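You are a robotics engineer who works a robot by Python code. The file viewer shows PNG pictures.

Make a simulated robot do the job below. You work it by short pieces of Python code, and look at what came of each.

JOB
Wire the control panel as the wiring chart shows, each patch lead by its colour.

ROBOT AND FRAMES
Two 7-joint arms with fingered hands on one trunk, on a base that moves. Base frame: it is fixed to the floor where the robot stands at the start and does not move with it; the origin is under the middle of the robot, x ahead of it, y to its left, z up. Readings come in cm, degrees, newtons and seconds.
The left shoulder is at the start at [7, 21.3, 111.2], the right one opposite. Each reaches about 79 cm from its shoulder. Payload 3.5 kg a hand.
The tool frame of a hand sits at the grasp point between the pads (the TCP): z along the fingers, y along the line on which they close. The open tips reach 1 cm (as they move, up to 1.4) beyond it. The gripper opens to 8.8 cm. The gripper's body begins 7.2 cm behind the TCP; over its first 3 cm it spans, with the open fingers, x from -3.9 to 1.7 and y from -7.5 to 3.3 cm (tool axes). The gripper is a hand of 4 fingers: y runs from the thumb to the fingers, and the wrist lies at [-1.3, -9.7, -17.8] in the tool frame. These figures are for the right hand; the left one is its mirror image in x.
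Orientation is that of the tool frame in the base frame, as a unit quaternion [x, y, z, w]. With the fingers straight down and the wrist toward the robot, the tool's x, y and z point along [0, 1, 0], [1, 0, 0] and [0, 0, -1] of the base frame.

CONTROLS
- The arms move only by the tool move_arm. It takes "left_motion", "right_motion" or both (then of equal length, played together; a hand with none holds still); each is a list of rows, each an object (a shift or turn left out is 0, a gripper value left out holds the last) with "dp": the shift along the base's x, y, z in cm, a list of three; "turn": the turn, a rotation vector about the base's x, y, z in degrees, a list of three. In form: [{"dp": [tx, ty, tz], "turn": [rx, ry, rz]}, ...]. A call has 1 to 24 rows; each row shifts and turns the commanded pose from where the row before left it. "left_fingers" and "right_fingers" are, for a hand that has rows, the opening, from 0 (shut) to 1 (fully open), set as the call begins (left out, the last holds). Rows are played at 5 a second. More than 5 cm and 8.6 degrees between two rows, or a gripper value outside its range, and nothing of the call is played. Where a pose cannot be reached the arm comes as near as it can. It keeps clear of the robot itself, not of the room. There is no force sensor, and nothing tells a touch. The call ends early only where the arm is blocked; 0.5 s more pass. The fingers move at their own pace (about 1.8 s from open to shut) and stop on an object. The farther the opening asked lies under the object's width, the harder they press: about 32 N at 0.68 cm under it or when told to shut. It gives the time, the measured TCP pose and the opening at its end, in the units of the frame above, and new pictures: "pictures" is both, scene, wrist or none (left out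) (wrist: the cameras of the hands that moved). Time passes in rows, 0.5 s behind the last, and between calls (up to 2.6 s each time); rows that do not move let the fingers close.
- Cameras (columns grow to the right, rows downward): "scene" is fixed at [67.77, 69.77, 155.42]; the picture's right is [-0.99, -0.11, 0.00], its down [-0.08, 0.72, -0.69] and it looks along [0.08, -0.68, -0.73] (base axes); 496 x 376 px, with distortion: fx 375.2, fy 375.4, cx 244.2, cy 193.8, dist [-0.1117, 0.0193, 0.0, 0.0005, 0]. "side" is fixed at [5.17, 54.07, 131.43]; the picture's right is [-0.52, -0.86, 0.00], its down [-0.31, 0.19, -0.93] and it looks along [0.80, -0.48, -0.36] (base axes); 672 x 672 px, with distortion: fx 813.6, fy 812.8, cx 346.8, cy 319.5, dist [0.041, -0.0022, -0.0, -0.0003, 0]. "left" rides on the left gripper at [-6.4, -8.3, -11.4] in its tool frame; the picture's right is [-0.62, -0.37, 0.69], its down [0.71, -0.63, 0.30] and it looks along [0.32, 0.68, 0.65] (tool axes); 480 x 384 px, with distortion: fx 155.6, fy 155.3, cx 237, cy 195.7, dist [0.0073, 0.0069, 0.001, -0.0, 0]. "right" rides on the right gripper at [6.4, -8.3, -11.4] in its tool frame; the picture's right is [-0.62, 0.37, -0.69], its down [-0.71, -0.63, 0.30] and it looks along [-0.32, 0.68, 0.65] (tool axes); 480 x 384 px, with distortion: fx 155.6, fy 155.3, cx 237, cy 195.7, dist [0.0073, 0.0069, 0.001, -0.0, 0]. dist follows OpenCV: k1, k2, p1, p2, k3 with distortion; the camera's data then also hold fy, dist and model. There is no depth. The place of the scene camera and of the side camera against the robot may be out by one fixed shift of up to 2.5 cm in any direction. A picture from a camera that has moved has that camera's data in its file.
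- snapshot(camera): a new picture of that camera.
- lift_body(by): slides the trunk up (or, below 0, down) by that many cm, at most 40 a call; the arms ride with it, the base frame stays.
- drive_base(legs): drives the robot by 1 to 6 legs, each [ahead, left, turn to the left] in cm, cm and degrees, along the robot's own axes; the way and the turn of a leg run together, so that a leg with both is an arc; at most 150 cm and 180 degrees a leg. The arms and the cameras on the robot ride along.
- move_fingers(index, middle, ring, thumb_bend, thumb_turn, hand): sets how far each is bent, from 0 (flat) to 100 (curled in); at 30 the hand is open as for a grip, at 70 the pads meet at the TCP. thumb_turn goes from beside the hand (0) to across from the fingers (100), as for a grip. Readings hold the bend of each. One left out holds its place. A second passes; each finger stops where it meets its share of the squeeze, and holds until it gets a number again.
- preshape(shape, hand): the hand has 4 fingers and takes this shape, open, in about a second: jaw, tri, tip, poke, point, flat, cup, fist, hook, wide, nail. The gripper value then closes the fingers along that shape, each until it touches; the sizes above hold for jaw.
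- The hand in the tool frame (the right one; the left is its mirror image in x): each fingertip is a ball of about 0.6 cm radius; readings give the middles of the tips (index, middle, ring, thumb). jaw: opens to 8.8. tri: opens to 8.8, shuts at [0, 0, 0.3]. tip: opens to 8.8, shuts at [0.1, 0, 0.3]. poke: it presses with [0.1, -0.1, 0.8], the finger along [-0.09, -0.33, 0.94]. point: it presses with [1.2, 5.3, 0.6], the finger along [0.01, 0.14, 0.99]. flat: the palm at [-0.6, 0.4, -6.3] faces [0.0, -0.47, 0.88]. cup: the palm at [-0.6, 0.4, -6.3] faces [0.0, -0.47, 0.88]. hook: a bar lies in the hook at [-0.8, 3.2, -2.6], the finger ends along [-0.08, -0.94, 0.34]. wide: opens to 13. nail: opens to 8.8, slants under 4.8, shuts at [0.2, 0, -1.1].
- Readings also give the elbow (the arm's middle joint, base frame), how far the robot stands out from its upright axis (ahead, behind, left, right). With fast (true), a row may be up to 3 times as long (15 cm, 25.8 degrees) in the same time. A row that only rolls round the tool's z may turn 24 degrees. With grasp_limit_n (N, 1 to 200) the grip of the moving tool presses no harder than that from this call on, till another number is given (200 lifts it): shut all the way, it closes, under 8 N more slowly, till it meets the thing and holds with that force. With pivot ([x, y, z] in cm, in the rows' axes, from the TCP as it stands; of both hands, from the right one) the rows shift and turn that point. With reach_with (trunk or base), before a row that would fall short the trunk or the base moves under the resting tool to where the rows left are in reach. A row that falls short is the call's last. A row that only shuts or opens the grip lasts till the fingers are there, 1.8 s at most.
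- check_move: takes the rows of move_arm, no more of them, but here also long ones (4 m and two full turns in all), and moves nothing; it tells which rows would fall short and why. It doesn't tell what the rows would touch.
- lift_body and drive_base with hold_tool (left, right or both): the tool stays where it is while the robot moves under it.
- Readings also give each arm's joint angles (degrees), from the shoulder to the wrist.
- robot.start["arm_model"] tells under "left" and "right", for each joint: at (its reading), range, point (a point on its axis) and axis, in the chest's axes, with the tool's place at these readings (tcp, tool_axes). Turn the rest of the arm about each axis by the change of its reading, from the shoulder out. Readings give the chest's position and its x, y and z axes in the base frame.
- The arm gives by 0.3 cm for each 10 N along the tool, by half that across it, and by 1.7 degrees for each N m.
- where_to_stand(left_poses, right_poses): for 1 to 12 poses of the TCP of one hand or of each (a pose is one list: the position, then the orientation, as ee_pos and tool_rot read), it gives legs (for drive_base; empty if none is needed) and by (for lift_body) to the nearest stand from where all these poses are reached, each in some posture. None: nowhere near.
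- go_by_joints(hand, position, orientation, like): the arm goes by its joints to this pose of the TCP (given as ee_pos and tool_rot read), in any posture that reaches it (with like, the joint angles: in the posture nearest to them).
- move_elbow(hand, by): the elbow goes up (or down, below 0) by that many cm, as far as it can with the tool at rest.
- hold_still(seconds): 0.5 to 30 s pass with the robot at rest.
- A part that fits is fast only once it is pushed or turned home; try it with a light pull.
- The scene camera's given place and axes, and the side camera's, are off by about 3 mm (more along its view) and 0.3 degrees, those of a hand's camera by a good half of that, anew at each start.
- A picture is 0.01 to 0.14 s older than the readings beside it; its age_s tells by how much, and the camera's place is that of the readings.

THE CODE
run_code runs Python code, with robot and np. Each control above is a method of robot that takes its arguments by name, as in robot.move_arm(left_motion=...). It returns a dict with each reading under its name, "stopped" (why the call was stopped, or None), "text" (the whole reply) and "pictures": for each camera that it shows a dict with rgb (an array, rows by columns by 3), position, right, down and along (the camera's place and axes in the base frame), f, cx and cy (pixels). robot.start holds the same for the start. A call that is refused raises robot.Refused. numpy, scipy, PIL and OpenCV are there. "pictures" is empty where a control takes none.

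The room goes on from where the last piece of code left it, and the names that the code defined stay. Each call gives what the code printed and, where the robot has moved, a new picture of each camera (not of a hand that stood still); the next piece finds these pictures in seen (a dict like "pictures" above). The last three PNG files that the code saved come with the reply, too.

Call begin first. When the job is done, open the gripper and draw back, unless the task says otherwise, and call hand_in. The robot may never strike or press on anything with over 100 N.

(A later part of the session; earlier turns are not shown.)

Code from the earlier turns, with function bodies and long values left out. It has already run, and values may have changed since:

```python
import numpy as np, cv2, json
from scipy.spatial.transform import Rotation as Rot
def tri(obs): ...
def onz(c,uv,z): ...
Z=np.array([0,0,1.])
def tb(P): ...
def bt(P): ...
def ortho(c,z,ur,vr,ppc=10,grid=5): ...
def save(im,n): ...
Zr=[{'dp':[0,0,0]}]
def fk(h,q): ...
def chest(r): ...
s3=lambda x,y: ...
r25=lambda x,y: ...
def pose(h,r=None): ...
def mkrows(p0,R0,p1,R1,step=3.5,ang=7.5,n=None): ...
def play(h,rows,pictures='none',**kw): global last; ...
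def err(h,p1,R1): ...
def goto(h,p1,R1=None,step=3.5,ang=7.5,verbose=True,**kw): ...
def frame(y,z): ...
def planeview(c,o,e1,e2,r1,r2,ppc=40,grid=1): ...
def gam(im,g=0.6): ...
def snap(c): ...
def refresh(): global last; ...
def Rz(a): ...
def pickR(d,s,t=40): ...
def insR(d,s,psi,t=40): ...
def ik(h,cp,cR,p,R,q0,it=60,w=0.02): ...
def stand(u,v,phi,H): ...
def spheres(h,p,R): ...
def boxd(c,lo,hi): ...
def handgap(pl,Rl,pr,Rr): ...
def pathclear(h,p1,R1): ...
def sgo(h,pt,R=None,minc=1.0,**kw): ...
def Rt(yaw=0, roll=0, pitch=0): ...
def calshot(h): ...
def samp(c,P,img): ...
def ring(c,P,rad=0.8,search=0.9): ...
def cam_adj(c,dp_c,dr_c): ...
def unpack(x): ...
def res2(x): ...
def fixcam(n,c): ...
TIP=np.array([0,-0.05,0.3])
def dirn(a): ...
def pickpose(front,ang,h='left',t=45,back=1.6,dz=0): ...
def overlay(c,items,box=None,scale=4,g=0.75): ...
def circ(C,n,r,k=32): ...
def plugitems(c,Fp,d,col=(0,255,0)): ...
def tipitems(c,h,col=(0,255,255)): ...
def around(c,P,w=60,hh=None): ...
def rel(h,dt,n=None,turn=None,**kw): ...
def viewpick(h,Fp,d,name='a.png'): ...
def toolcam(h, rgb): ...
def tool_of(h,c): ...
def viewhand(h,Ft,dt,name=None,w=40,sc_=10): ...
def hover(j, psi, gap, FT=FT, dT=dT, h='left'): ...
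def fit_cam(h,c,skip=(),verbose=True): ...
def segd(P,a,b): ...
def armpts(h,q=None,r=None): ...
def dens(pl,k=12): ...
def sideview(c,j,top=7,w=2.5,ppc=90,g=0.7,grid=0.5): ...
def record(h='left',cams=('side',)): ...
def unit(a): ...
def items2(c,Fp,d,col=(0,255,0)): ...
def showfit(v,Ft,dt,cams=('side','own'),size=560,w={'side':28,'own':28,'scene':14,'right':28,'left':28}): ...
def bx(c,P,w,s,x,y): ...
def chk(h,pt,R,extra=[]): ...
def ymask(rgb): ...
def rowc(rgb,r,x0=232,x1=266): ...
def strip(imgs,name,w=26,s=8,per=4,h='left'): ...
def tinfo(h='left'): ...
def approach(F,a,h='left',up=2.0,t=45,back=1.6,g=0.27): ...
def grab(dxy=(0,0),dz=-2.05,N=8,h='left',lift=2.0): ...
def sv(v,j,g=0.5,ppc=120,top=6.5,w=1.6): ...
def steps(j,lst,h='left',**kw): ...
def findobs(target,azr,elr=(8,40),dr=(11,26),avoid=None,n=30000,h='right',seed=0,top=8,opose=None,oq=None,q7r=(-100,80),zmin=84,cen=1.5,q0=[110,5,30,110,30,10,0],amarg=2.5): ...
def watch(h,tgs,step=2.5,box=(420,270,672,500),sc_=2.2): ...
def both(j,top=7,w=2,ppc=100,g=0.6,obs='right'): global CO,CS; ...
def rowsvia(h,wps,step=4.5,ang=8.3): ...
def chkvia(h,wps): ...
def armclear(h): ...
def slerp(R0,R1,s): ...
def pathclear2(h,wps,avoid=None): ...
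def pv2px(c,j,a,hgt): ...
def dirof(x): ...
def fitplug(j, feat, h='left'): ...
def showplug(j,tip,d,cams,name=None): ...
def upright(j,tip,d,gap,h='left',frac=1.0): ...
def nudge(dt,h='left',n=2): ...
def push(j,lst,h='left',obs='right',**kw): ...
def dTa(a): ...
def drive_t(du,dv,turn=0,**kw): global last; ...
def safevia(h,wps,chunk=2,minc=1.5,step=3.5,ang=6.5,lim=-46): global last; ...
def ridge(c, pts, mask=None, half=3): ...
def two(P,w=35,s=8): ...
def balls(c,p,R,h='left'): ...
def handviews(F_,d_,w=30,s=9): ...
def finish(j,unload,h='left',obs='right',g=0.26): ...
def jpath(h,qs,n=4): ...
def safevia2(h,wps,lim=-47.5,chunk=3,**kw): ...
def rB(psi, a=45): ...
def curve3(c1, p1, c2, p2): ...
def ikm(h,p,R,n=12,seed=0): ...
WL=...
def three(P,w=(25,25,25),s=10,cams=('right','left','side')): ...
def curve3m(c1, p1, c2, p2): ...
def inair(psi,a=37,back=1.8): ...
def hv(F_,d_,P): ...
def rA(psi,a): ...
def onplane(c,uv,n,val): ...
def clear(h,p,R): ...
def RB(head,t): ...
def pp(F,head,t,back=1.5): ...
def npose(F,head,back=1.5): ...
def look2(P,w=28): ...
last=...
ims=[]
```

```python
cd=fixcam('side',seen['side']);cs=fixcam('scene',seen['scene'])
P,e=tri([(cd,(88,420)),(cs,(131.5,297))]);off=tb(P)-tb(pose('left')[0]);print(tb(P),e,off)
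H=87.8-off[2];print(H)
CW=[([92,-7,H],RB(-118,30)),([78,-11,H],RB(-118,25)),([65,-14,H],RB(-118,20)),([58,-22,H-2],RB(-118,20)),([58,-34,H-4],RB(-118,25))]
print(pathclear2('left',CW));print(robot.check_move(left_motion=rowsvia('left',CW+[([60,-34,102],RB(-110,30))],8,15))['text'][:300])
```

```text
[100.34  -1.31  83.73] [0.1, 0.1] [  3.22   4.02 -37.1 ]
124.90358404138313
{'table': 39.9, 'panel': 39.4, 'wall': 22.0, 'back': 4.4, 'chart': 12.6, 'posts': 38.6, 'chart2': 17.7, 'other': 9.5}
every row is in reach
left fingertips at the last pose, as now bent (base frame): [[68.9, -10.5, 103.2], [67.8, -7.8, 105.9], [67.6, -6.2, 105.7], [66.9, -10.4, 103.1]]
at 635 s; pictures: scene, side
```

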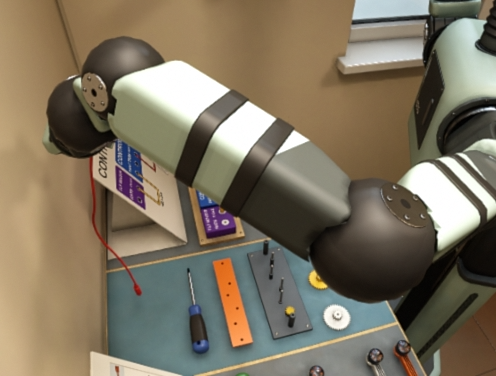

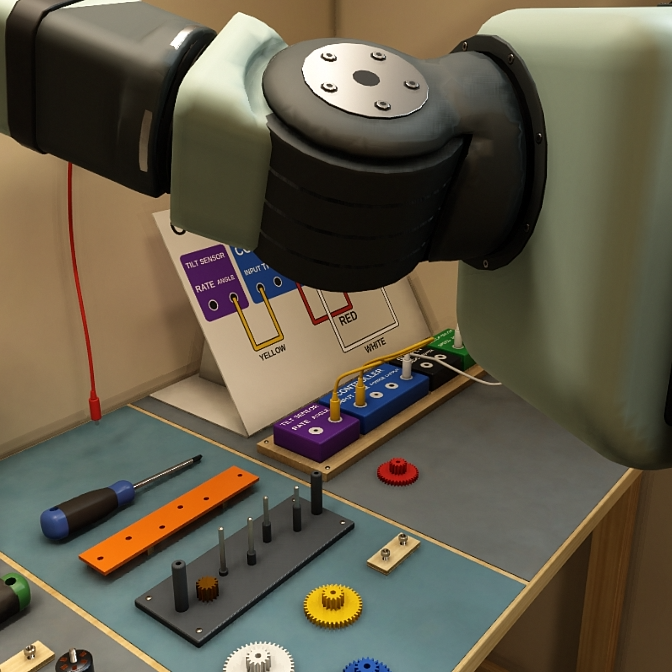

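```python
sgo('left',[96.5,-5.5,H],pose('left')[1],step=1.5)
CW=[([92,-7,H],RB(-118,30)),([78,-11,H],RB(-118,25)),([64,-14,H],RB(-120,20)),([57,-22,H-2],RB(-124,20))]
rows=rowsvia('left',CW,2.0,5);print(len(rows));tx=chkvia('left',CW);print(tx)
if tx.startswith('every'): play('left',rows)
print(tb(pose('left')[0]),tinfo(),last['left_joint angles'])
```

```text
left at [ 96.47  -5.5  125.03] err [ 0.03  0.   -0.13] [0. 0. 0.] q [124.5, 51.1, 79.3, 70.8, 61.9, -24.9, -43.7] elbow [ 72.88  25.99 134.19] gap 0.71
25
every row is in reach
[ 56.79 -22.27 122.88] (646.1, 0.65, [-0.25, 0.88, -0.93], [-0.15, -1.17, -1.03]) [147.7, 14.0, 91.5, 124.7, 66.2, -11.7, 35.4]
at 646 s; pictures: scene, left, side
```

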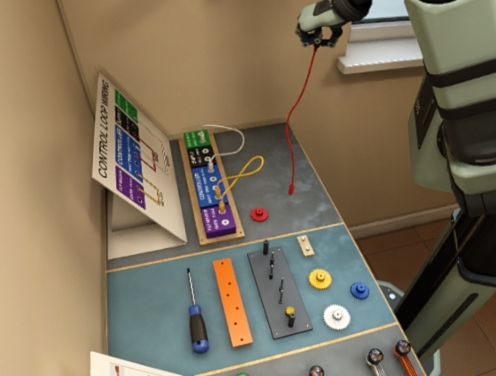

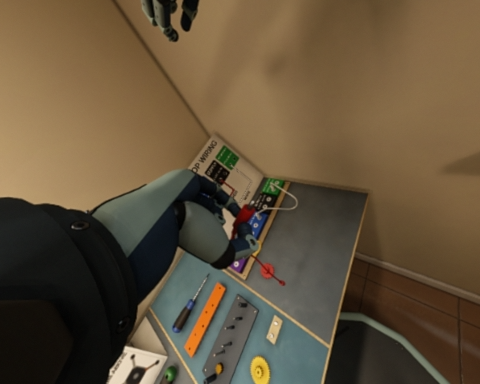

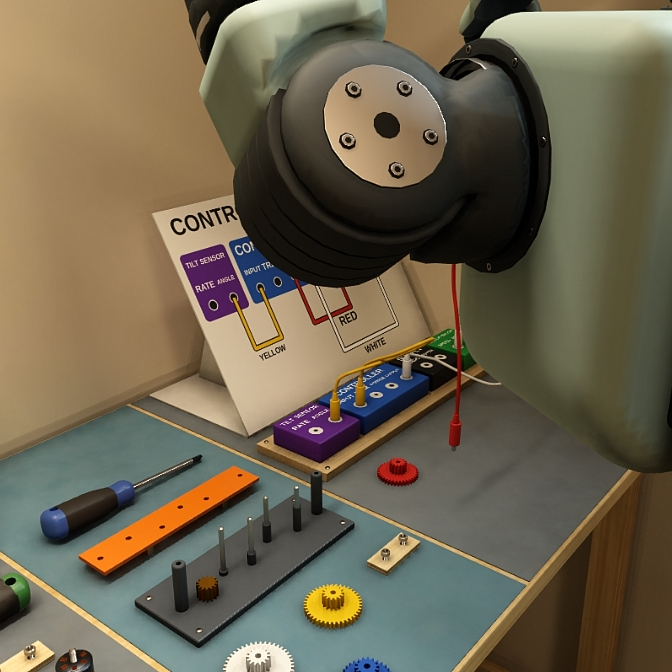

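```python
CW=[([57.5,-31,119],RB(-122,18)),([59,-33,110],RB(-118,16)),([60,-32,97],RB(-110,16))]
rows=rowsvia('left',CW,2.6,5);tx=robot.check_move(left_motion=rows)['text'].split('\n')[0];print(len(rows),tx[:300])
play('left',rows if tx.startswith('every') else rowsvia('left',CW[:2],2.6,5))
print(tb(pose('left')[0]),tinfo(),last['left_joint angles'],tb(last['left_elbow']))
c=toolcam('left',snap('left')['rgb']);save(overlay(c,[],around(c,np.array([0,0,-1.]),40),8,g=.55),'a.png')
```

```text
14 every row is in reach
[ 60.2  -31.86  96.93] (652.7, 0.71, [-0.3, 0.78, -1.08], [-0.15, -1.17, -1.03]) [114.2, -20.4, 64.8, 101.5, 67.0, 21.8, 47.2] [ 63.06  -7.44 132.57]
at 653 s; pictures: scene, left, side, a.png
```

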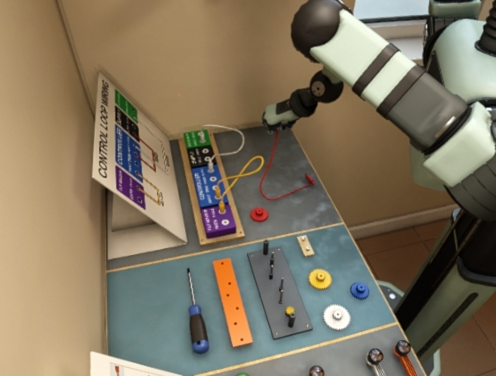

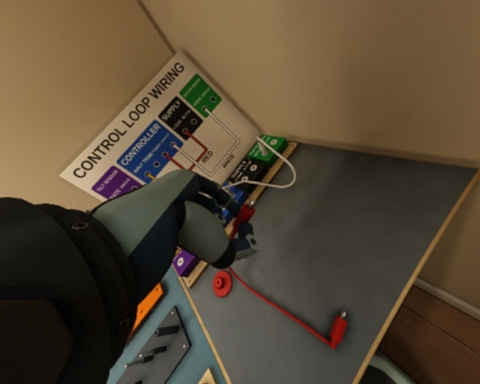

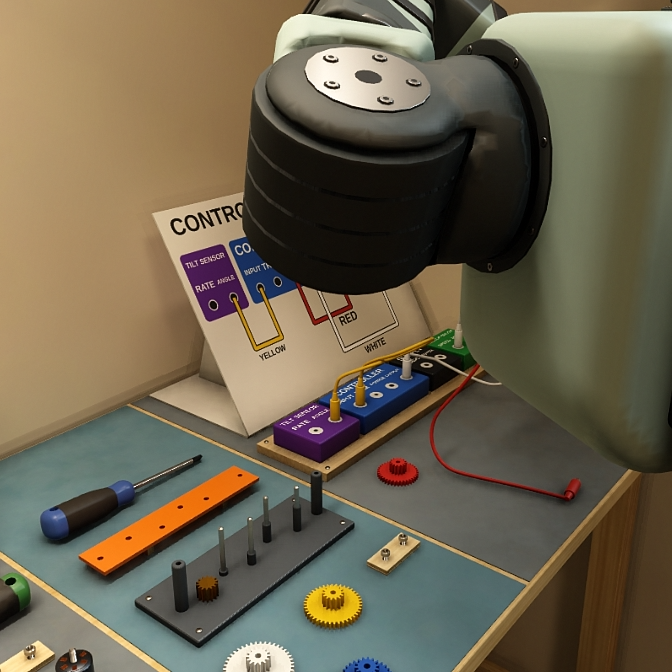

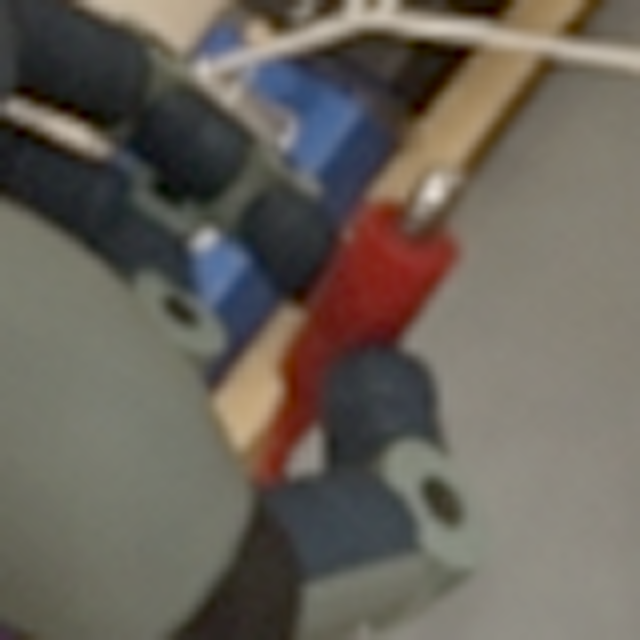

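```python
sgo('left',[62.5,-34,91],RB(-105,22),step=2)
last=robot.move_elbow(hand='left',by=-20);print(last['left_joint angles'],tb(last['left_elbow']),tinfo())
for e in[([65,-34,82],RB(-55,30)),([65,-33,82],RB(-65,25)),([65,-33,82],RB(-75,20)),([65,-33,82],RB(-55,40))]:
    print(chkvia('left',[e]),ik('left',*chest(last),bt(e[0]),e[1],last['left_joint angles'])[:2])
```

```text
left at [ 62.54 -34.04  90.97] err [-0.04  0.04  0.03] [-0.11  0.08 -0.06] q [96.9, -17.8, 63.5, 90.7, 66.6, 35.9, 41.6] elbow [ 65.66  -7.69 124.45] gap 0.68
[70.1, -8.9, 92.6, 85.6, 83.9, 61.7, 19.1] [ 67.43  -3.69 113.48] (655.5, 0.67, [-0.25, 0.85, -0.98], [-0.15, -1.17, -1.03])
left hand would fall short: row 2, 3 (row 2: the arm would meet the robot's body; short by 2.2 cm and 12.0 degrees; the last pose is in reach with the (array([ 43.62, -16.74,  92.51,  59.48,   0.1 ,  97.79, -26.39]), np.float64(2.157168316760008e-15))
left hand would fall short: row 2, 3 (row 2: the arm would meet the robot's body; short by 1.2 cm and 5.0 degrees; another posture of the arm reaches  (array([ 42.95, -10.82,  95.72,  68.68,   5.91,  96.44, -33.43]), np.float64(1.4509841011010595e-15))
left hand would fall short: row 2 (row 2: the arm would meet the robot's body; short by 2.2 cm and 7.0 degrees; another posture of the arm reaches the (array([ 42.59,  -8.64, 100.01,  71.55,  14.57,  93.34, -39.13]), np.float64(1.8561756276217127e-15))
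left hand would fall short: row 2, 3 (row 2: joint 2, 5 at its end (1 is at the shoulder); short by 2.1 cm and 12.0 degrees; another posture of the ar (array([ 45.9 , -12.32,  84.08,  66.66,   4.97,  97.75,  -9.32]), np.float64(1.34939328758593e-15))
at 656 s; pictures: scene, left, side
```

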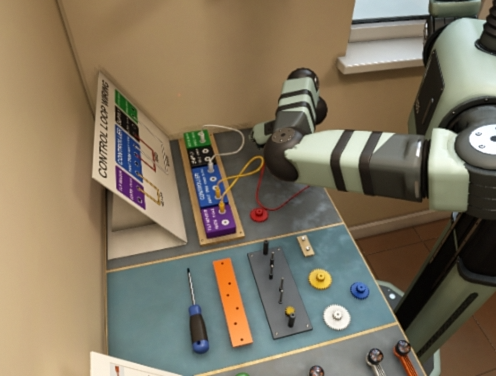

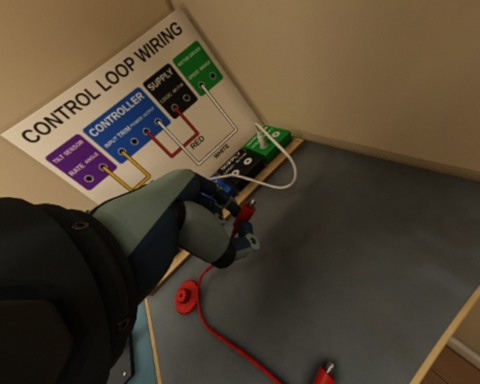

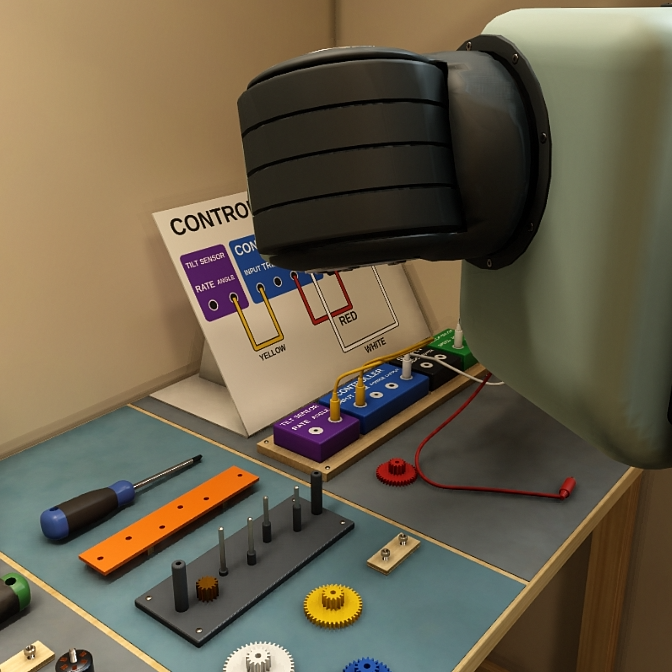

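```python
k=([61.5,-38,86.5],RB(-100,20))
if chk('left',*k): sgo('left',*k,step=1.5)
print(tinfo())
for F in([62,-39,80.6],[66,-33,80.6]):
  for hd_ in(-50,-65,-80,-95):
    p,R=pickpose(F,hd_);o=ikm('left',bt(p),R,n=8);print(F,hd_,[(round(a[0]),a[1].round(),a[2].round()) for a in o[:1]])
```

```text
left at [ 61.33 -38.18  86.59] err [ 0.17  0.18 -0.09] [ 0.21 -0.02  0.09] q [68.3, -19.2, 85.5, 65.6, 69.2, 59.9, 10.4] elbow [ 63.05  -7.29 112.68] gap 0.67
(657.0, 0.67, [-0.25, 0.85, -0.98], [-0.25, -1.07, -1.1])
[62, -39, 80.6] -50 [(24, array([ 28.,   1., 122.,  76.,  27.,  27., 148.]), array([60.,  6., 98.]))]
[62, -39, 80.6] -65 [(22, array([ 39.,   2., 118.,  67.,  40.,  12., 150.]), array([ 64.,   5., 101.]))]
[62, -39, 80.6] -80 [(21, array([ 50.,  -2., 111.,  51.,  50.,  -8., 144.]), array([ 66.,   1., 105.]))]
[62, -39, 80.6] -95 [(9, array([ 64., -14.,  79.,  26.,  45., -45., 147.]), array([ 64.,  -5., 110.]))]
[66, -33, 80.6] -50 [(18, array([ 28.,  13., 123.,  86.,  31.,  24., 154.]), array([63., 12., 98.]))]
[66, -33, 80.6] -65 [(18, array([ 39.,  15., 118.,  78.,  42.,   7., 154.]), array([ 66.,  10., 101.]))]
[66, -33, 80.6] -80 [(25, array([ 50.,  11., 110.,  63.,  51., -11., 147.]), array([ 69.,   7., 105.]))]
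[66, -33, 80.6] -95 [(24, array([ 62.,   1.,  93.,  39.,  57., -36., 135.]), array([ 69.,   0., 109.]))]
at 657 s; pictures: scene, left, side
```

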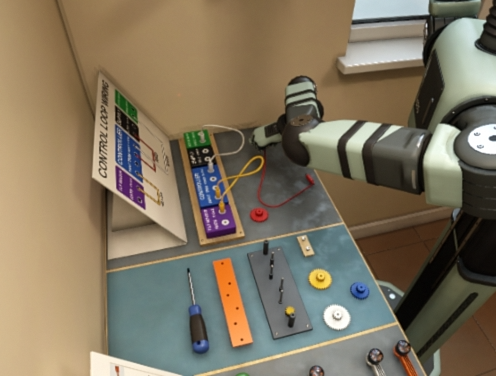

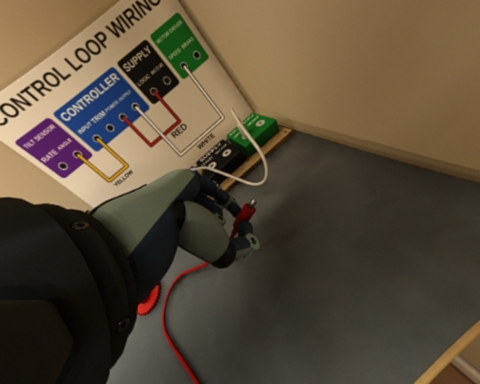

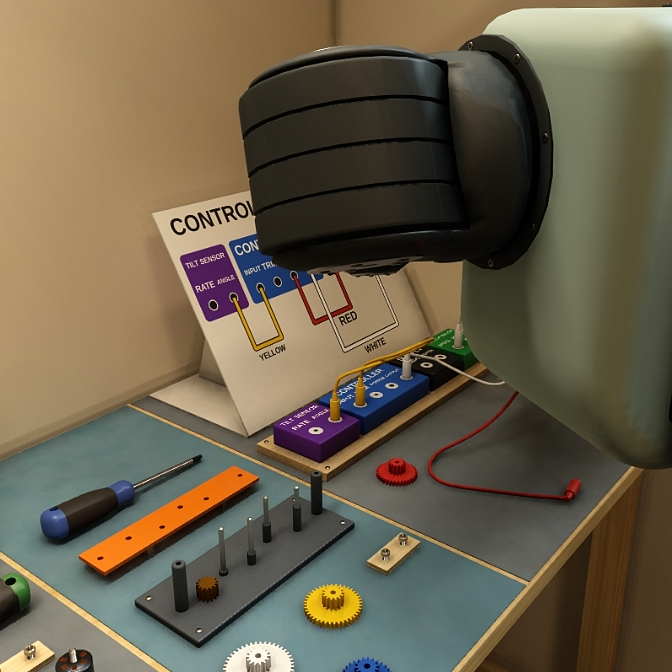

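```python
def RBr(head,t,roll): return Rot.from_rotvec(dirn(head)*np.radians(roll)).as_matrix()@RB(head,t)
q0=np.array(last['left_joint angles'])
for P in([64,-36,82.3],[67,-33,82.3]):
  for roll in(0,-25,-45):
    for hd_ in(-80,-60,-40):
        R=RBr(hd_,15,roll)
        print(P,roll,hd_,'wrist',(np.array(P)+tb(R@[1.3,-9.7,-17.8])).round(),chkvia('left',[(P,R)])[:70],clear('left',bt(P),R)['table'])
```

```text
[64, -36, 82.3] 0 -80 wrist [ 53. -32.  99.] left hand would fall short: row 2 (row 2: the arm would meet the robot (1.4, 0)
[64, -36, 82.3] 0 -60 wrist [ 53. -36.  99.] left hand would fall short: row 2, 3 (row 2: the arm would meet the ro (1.4, 0)
[64, -36, 82.3] 0 -40 wrist [ 53. -40.  99.] left hand would fall short: row 2, 3, 4 (row 2: the arm would meet the (1.4, 0)
[64, -36, 82.3] -25 -80 wrist [ 61. -31. 102.] every row is in reach (0.9, 0)
[64, -36, 82.3] -25 -60 wrist [ 60. -32. 102.] left hand would fall short: row 2, 3 (row 2: the arm would meet the ro (0.9, 0)
[64, -36, 82.3] -25 -40 wrist [ 58. -34. 102.] left hand would fall short: row 2, 3, 4 (row 2: the arm would meet the (0.9, 0)
[64, -36, 82.3] -45 -80 wrist [ 68. -29. 101.] every row is in reach (0.6, 0)
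[64, -36, 82.3] -45 -60 wrist [ 65. -28. 101.] every row is in reach (0.6, 0)
[64, -36, 82.3] -45 -40 wrist [ 63. -28. 101.] every row is in reach (0.6, 0)
[67, -33, 82.3] 0 -80 wrist [ 56. -29.  99.] every row is in reach (1.4, 0)
[67, -33, 82.3] 0 -60 wrist [ 56. -33.  99.] left hand would fall short: row 3 (row 3: the arm would meet the robot (1.4, 0)
[67, -33, 82.3] 0 -40 wrist [ 56. -37.  99.] left hand would fall short: row 2, 3, 4 (row 2: the arm would meet the (1.4, 0)
[67, -33, 82.3] -25 -80 wrist [ 64. -28. 102.] every row is in reach (0.9, 0)
[67, -33, 82.3] -25 -60 wrist [ 63. -29. 102.] every row is in reach (0.9, 0)
[67, -33, 82.3] -25 -40 wrist [ 61. -31. 102.] left hand would fall short: row 3, 4 (row 3: the arm would meet the ro (0.9, 0)
[67, -33, 82.3] -45 -80 wrist [ 71. -26. 101.] every row is in reach (0.6, 0)
[67, -33, 82.3] -45 -60 wrist [ 68. -25. 101.] every row is in reach (0.6, 0)
[67, -33, 82.3] -45 -40 wrist [ 66. -25. 101.] every row is in reach (0.6, 0)
at 657 s; pictures: scene, side
```

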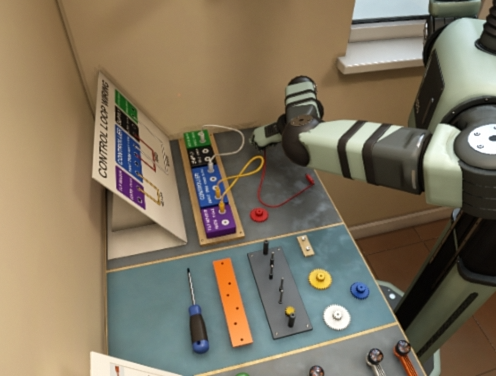

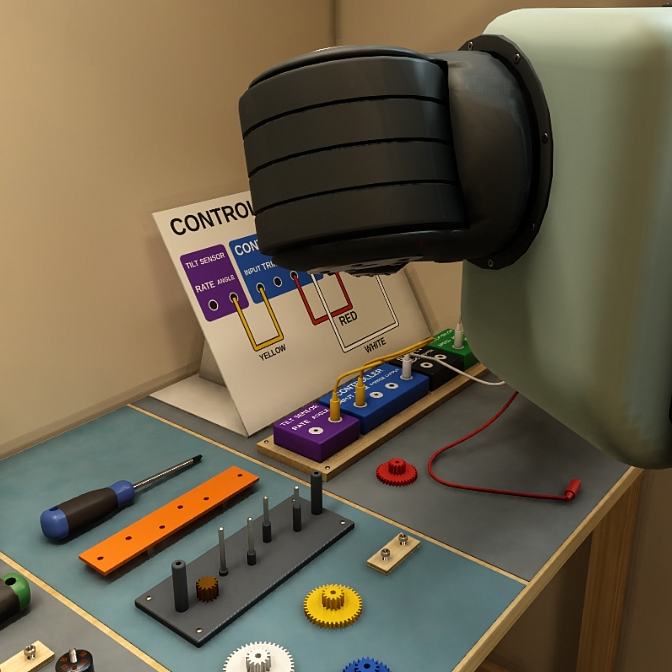

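```python
for cand in [([64,-36.5,82.3],RBr(-50,5,-40)),([64.5,-36,82.3],RBr(-55,5,-40)),([64,-36,82.3],RBr(-50,10,-45))]:
    mid=(np.array(cand[0])+[-1,-0.5,2.5],slerp(pose('left')[1],cand[1],0.8))
    tx=chkvia('left',[mid,cand]);print(tx)
    if tx.startswith('every'): break
print(pathclear2('left',[mid,cand],WL))
if tx.startswith('every'):
    sgo('left',*mid,minc=0.3,step=1.5,ang=5);sgo('left',*cand,minc=0.3,step=1,ang=4);print(tinfo())
    cl=fixcam('left',snap('left'));cs=fixcam('scene',snap('scene'));cd=fixcam('side',snap('side'))
    save(np.hstack([ortho(c,81,(46,76),(-48,-12),16,2) for c in(cl,cs,cd)]),'a.png')
```

```text
left hand would fall short: row 3, 4 (row 3: the arm would meet the robot's body; short by 0.9 cm and 15.0 degrees; the last pose is in reach with the
left hand would fall short: row 4 (row 4: the arm would meet the robot's body; short by 2.3 cm and 10.0 degrees; the last pose is in reach with the tr
every row is in reach
{'table': 0.6, 'panel': 5.2, 'wall': 15.6, 'back': 36.1, 'chart': 17.6, 'posts': 19.9, 'chart2': 49.2, 'other': 27.6, 'lead': 6.8}
left at [ 63.   -36.24  84.87] err [ 0.   -0.26 -0.07] [-0.33 -0.03 -0.24] q [61.8, -15.7, 110.5, 50.0, 77.5, 44.9, 27.9] elbow [ 63.96  -5.58 110.77] gap 0.68
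left at [ 64.03 -35.98  82.13] err [-0.03 -0.02  0.17] [ 0.25 -0.24 -0.07] q [59.2, -14.0, 113.5, 43.5, 72.2, 38.5, 26.2] elbow [ 63.97  -4.64 109.67] gap 0.68
(661.1, 0.68, [-0.25, 0.85, -0.98], [-0.25, -1.07, -1.1])
at 661 s; pictures: scene, left, side, a.png
```

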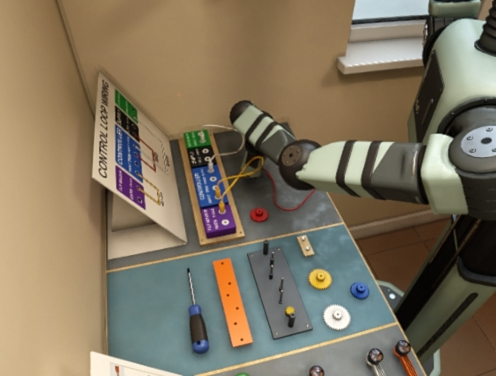

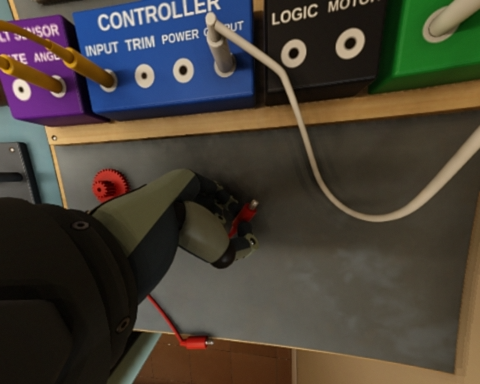

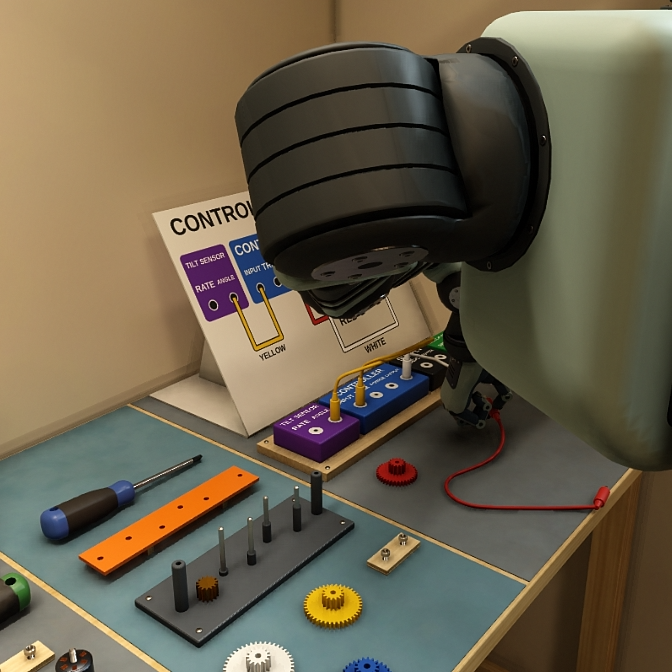

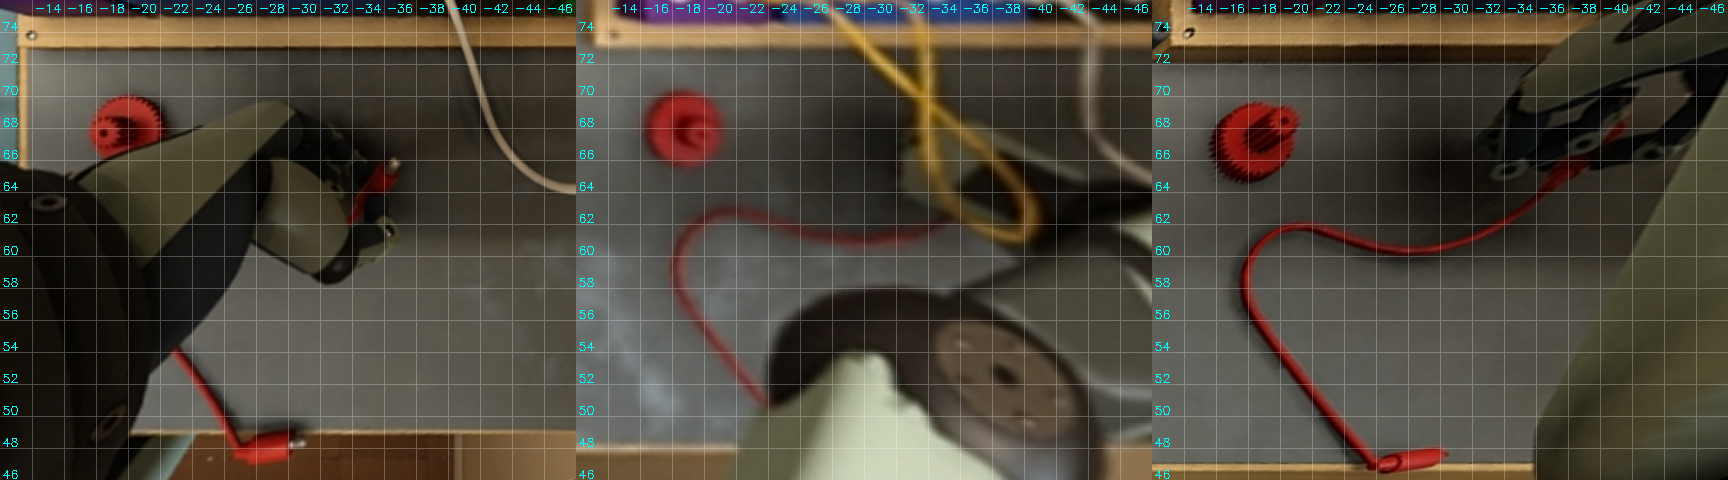

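```python
p,R=pose('left');p=tb(p);ims=[]
tg=[(p+[2.5,0,2],R),(p+[5,-0.5,5],R)]
print(pathclear2('left',tg,WL),chkvia('left',tg))
for k in tg:
    if not chk('left',*k): break
    sgo('left',*k,minc=0.3,step=1.0);print(tinfo())
    ims.append(ortho(fixcam('side',snap('side')),80.5,(44,76),(-48,-12),16,2))
ims.append(ortho(fixcam('left',snap('left')),80.5,(44,76),(-48,-12),16,2))
save(np.hstack(ims),'a.png')
```

```text
{'table': 0.4, 'panel': 3.7, 'wall': 17.4, 'back': 31.0, 'chart': 15.7, 'posts': 19.9, 'chart2': 48.7, 'other': 26.1, 'lead': 4.4} every row is in reach
left at [ 66.63 -36.14  84.07] err [-0.09  0.15  0.06] [0.01 0.23 0.16] q [63.1, -13.7, 114.9, 40.3, 74.2, 36.1, 24.5] elbow [ 65.1   -4.84 110.93] gap 0.68
(662.3, 0.68, [-0.25, 0.85, -0.98], [-0.25, -1.07, -1.1])
left at [ 68.93 -36.55  87.3 ] err [ 0.1   0.06 -0.17] [0.01 0.23 0.16] q [68.6, -14.8, 116.6, 35.0, 76.9, 33.3, 22.9] elbow [ 65.45  -5.99 113.95] gap 0.68
(664.9, 0.68, [-0.25, 0.85, -0.98], [-0.25, -1.07, -1.1])
at 666 s; pictures: scene, left, side, a.png
```

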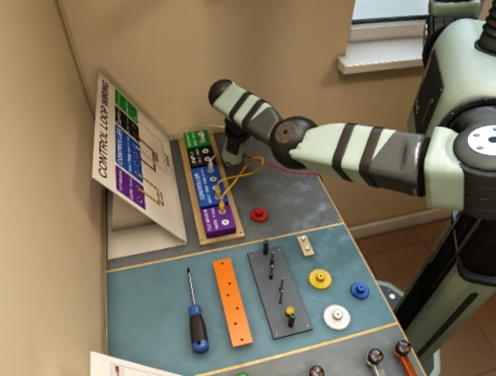

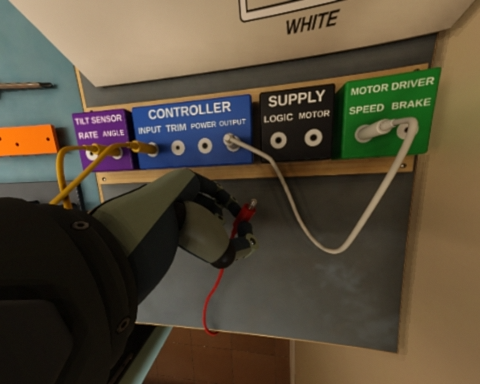

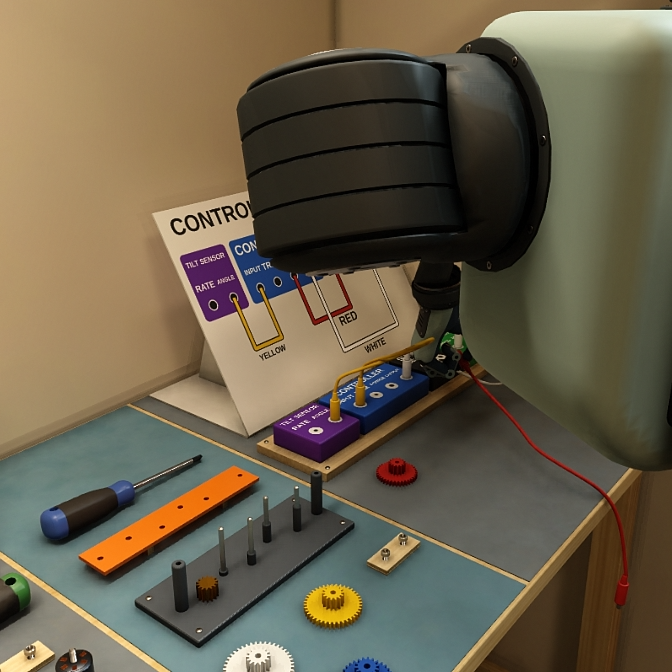

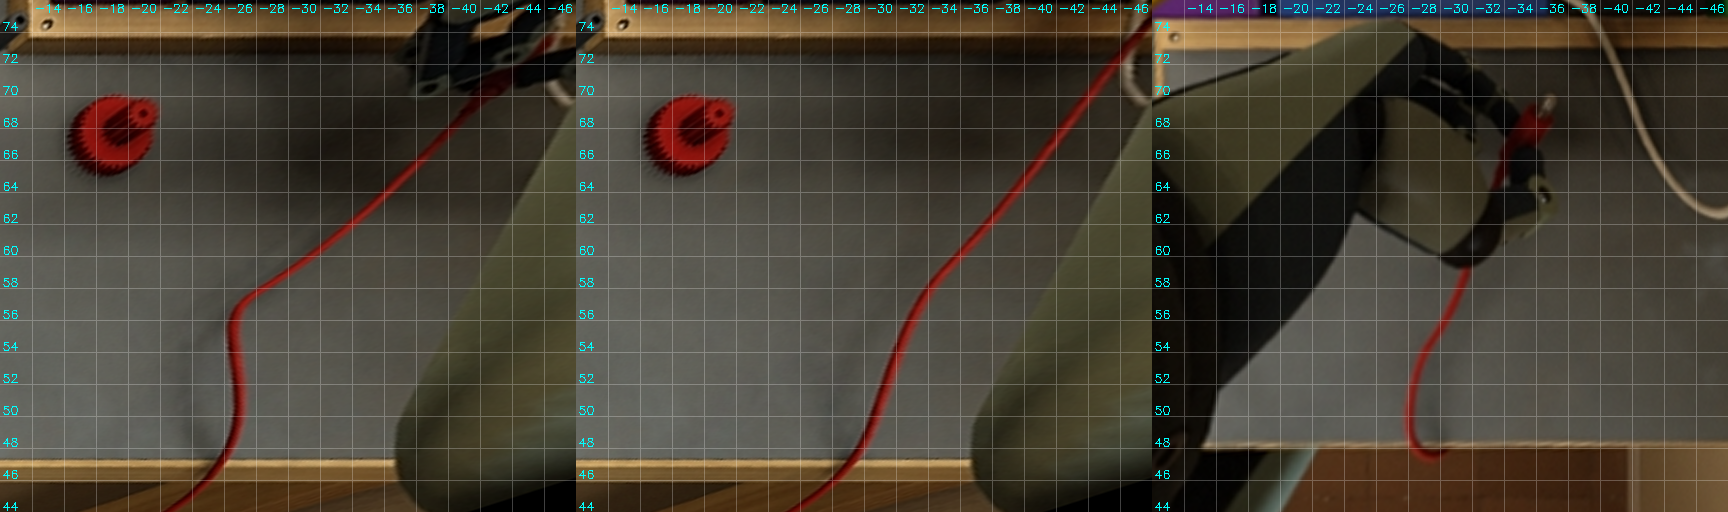

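```python
cd=fixcam('side',seen['side']);cl=fixcam('left',seen['left']);cs=fixcam('scene',seen['scene'])
s_=[(500,404),(515,424),(531,443),(555,462),(580,478),(603,494),(617,515)]
l_=[(221,268),(217,282),(211,295),(206,305),(205,318),(207,329),(212,333)]
c_=[(245,157),(256,160),(268,164),(281,169),(293,173),(308,174),(319,175)]
print(curve3(cd,s_,cs,c_));print(curve3(cd,s_,cl,l_))
print(tb(onz(cd,(622,605),66)),tb(onz(cd,(622,605),68)))
RR=rB(-15,20)
wps=[([63,-42,126],rB(-20,45)),([57,-39,110],rB(-18,28)),([54.5,-32,92],RR),([54,-30,84],RR)]
print(pathclear2('right',wps),chkvia('right',wps))
q=np.array(last['right_joint angles'])
for p,R in wps+[([54,-31,98],RR),([58,-42,97],RR),([60,-44,86],RR)]:
    q,e,m,ps=ik('right',*chest(last),bt(p),R,q);print(np.round(p,1),q.round(),round(e,2),'elbow',tb(ps[3]).round(),'wrist',tb(ps[5]).round())
```

```text
[[ 63.84 -36.15  83.57   0.  ]
 [ 53.39 -18.52  91.71   0.  ]
 [ 56.96 -30.91  82.79   0.  ]
 [ 52.7  -27.99  83.23   0.  ]
 [ 49.4  -27.09  82.93   0.  ]
 [ 54.38 -50.56  66.92   0.  ]
 [ 48.8  -39.56  71.82   0.  ]]
[[ 62.21 -32.84  85.4    0.  ]
 [ 59.6  -31.89  83.97   0.01]
 [ 56.85 -30.63  82.95   0.  ]
 [ 53.23 -29.3   82.41   0.01]
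 [ 50.1  -29.02  81.71   0.  ]
 [ 47.54 -29.38  80.51   0.03]
 [ 45.61 -28.79  78.96   0.06]]
[ 44.43 -31.38  66.  ] [ 43.75 -28.91  68.  ]
{'table': 3.1, 'panel': 17.6, 'wall': 5.7, 'back': 34.6, 'chart': 29.4, 'posts': 21.4, 'chart2': 53.7, 'other': 8.0} every row is in reach
[ 63 -42 126] [168.   9. -29. 108. -66. -27. -97.] 0.0 elbow [ 31. -31. 151.] wrist [ 49. -47. 139.]
[ 57 -39 110] [ 154.    8.  -33.  124.  -59.  -26. -114.] 0.0 elbow [ 37. -34. 148.] wrist [ 47. -46. 126.]
[ 54.5 -32.   92. ] [ 125.   15.  -16.  127.  -45.   -5. -132.] 0.0 elbow [ 44. -41. 137.] wrist [ 47. -40. 109.]
[ 54 -30  84] [ 107.   14.  -11.  120.  -47.    5. -136.] 0.0 elbow [ 47. -42. 129.] wrist [ 47. -38. 101.]
[ 54 -31  98] [ 139.   12.  -18.  135.  -44.   -9. -128.] 0.0 elbow [ 41. -38. 143.] wrist [ 47. -39. 115.]
[ 58 -42  97] [ 130.   19.  -22.  108.  -50.  -25. -119.] 0.0 elbow [ 41. -42. 139.] wrist [ 51. -50. 114.]
[ 60 -44  86] [ 107.   22.  -13.   89.  -50.  -21. -119.] 0.0 elbow [ 44. -45. 128.] wrist [ 53. -52. 103.]
at 669 s; pictures: scene, side
```

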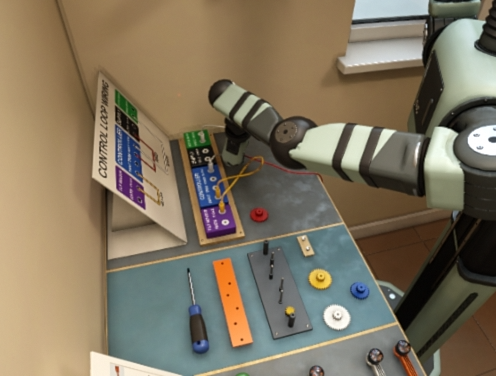

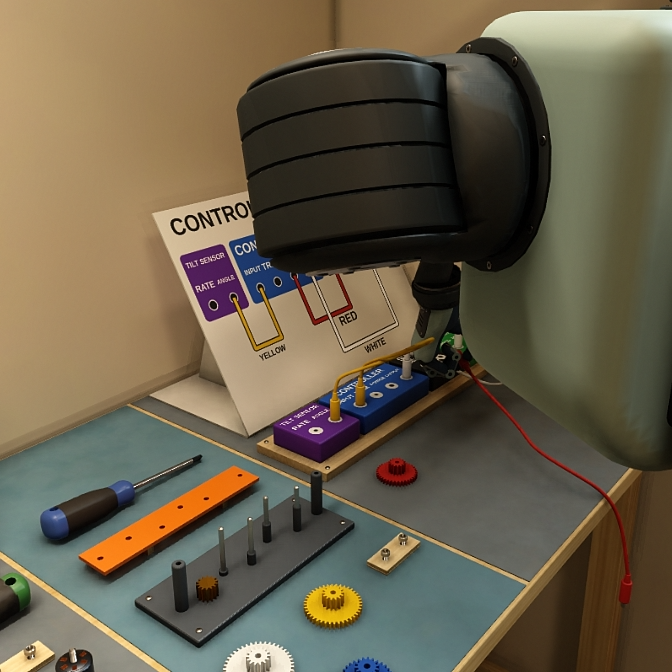

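```python
PLd=np.array([53.2,-29.3,82.4]);RR=rB(-12,15);pL=tb(bt(PLd)-RR@(TIP+[0,0,0.08]))
wps=[([63,-42,126],rB(-20,45)),([57,-38,110],rB(-16,26)),([54,-31,92],RR),(pL+[0,0,2.5],RR)]
tx=chkvia('right',wps+[(pL,RR)]);print(tx,pathclear2('right',wps))
if tx.startswith('every'):
    play('right',Zr,right_fingers=0.25);safevia2('right',wps,lim=-46,chunk=3);refresh()
    cr=fixcam('right',snap('right'));cl=fixcam('left',snap('left'));cd=fixcam('side',snap('side'))
    save(np.hstack([overlay(c,[(bt(PLd),(0,255,0))],around(c,bt(PLd),50),5,g=.55) for c in(cr,cl,cd)]),'a.png');print(tb(tool_of('right',cr)[0]),wps[-1][0],tinfo())
```

```text
every row is in reach {'table': 4.3, 'panel': 18.6, 'wall': 5.7, 'back': 34.6, 'chart': 30.9, 'posts': 21.1, 'chart2': 53.8, 'other': 7.8}
right at [ 62.95 -42.15 125.85] err [0.05 0.15 0.15] [-0.12  0.07 -0.52] [168.9, 10.8, -27.4, 108.4, -62.9, -28.9, -98.3] elbow [ 30.15 -31.51 150.86] worst -31.5
right at [ 56.9  -37.77 110.24] err [ 0.1  -0.23 -0.24] [0.37 0.04 0.14] [155.7, 7.2, -31.1, 124.6, -58.2, -28.1, -113.3] elbow [ 36.03 -33.02 148.29] worst -33.0
right at [ 53.96 -31.08  91.73] err [0.04 0.08 0.27] [-0.25 -0.31  0.18] [123.7, 5.7, -20.2, 125.7, -52.2, -8.3, -125.7] elbow [ 47.01 -37.33 136.6 ] worst -37.3
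right at [ 53.3  -29.35  85.21] err [-0.19  0.12  0.06] [ 0.17  0.18 -0.13] [110.4, 6.6, -15.6, 121.2, -51.0, 0.6, -130.1] elbow [ 49.09 -38.91 130.  ] worst -38.9
[ 53.12 -29.25  85.35] [ 53.11 -29.23  85.27] (678.0, 0.68, [-0.25, 0.85, -0.98], [-0.25, -1.07, -1.1])
at 678 s; pictures: scene, right, side, a.png
```

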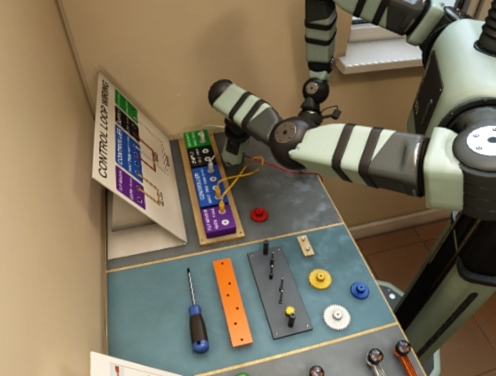

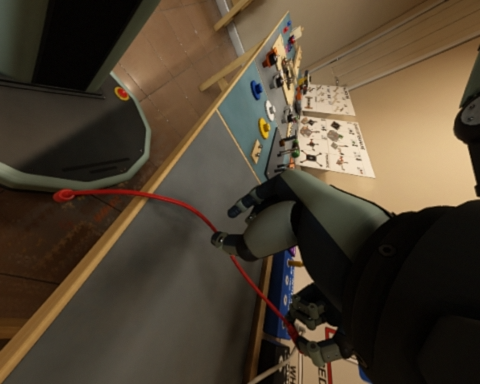

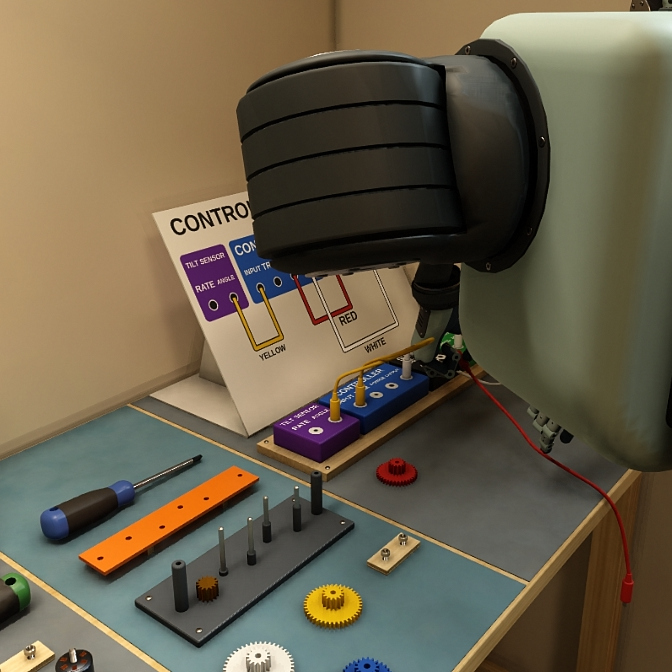

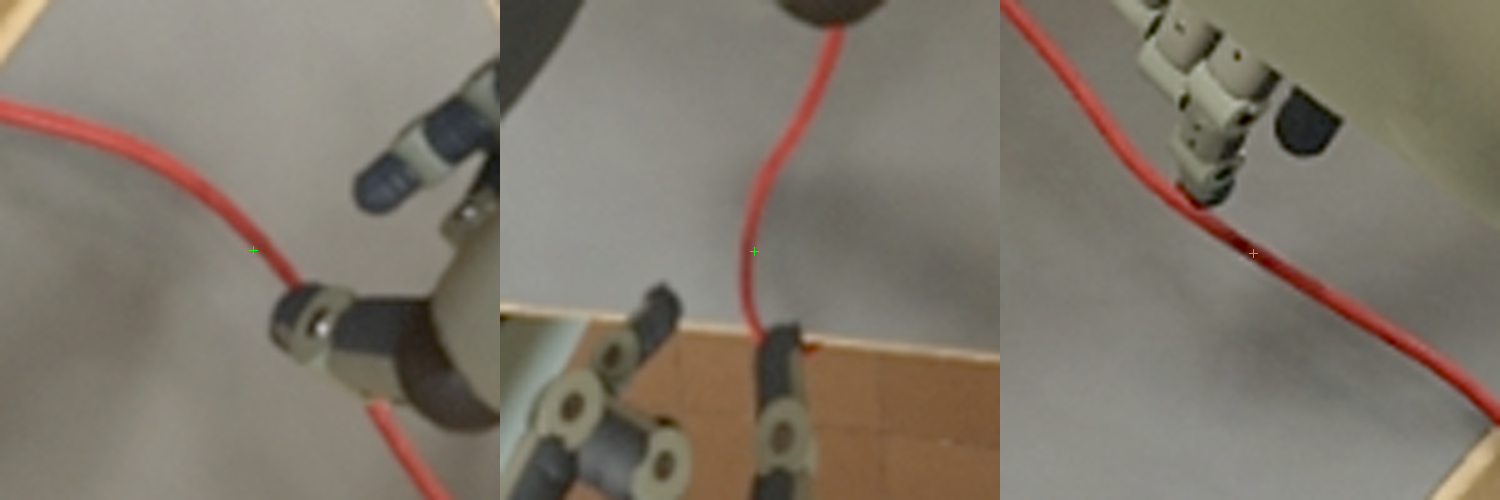

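```python
nudge([0,0.2,-2.68],'right',n=4);P2=PLd+[0,0.2,0];i0=three(P2)
play('right',Zr*9,right_fingers=0,grasp_limit_n=6);print(tinfo('right'),tinfo());i1=three(P2)
nudge([0.5,-0.3,4],'right',n=4);print(tinfo('right'),tinfo());i2=three(P2+[0.5,-0.3,4],w=(50,50,50))
save(cv2.resize(np.vstack([i0,i1,i2]),None,fx=.7,fy=.7,interpolation=cv2.INTER_AREA),'a.png')
```

```text
(682.4, 0.0, [0.21, 0.47, 0.39], [0.03, -0.6, 0.44]) (682.4, 0.68, [-0.25, 0.85, -0.98], [-0.25, -1.07, -1.1])
(684.3, 0.0, [0.21, 0.47, 0.39], [0.03, -0.6, 0.44]) (684.3, 0.68, [-0.25, 0.85, -0.98], [-0.25, -1.07, -1.1])
at 685 s; pictures: scene, right, side, a.png
```

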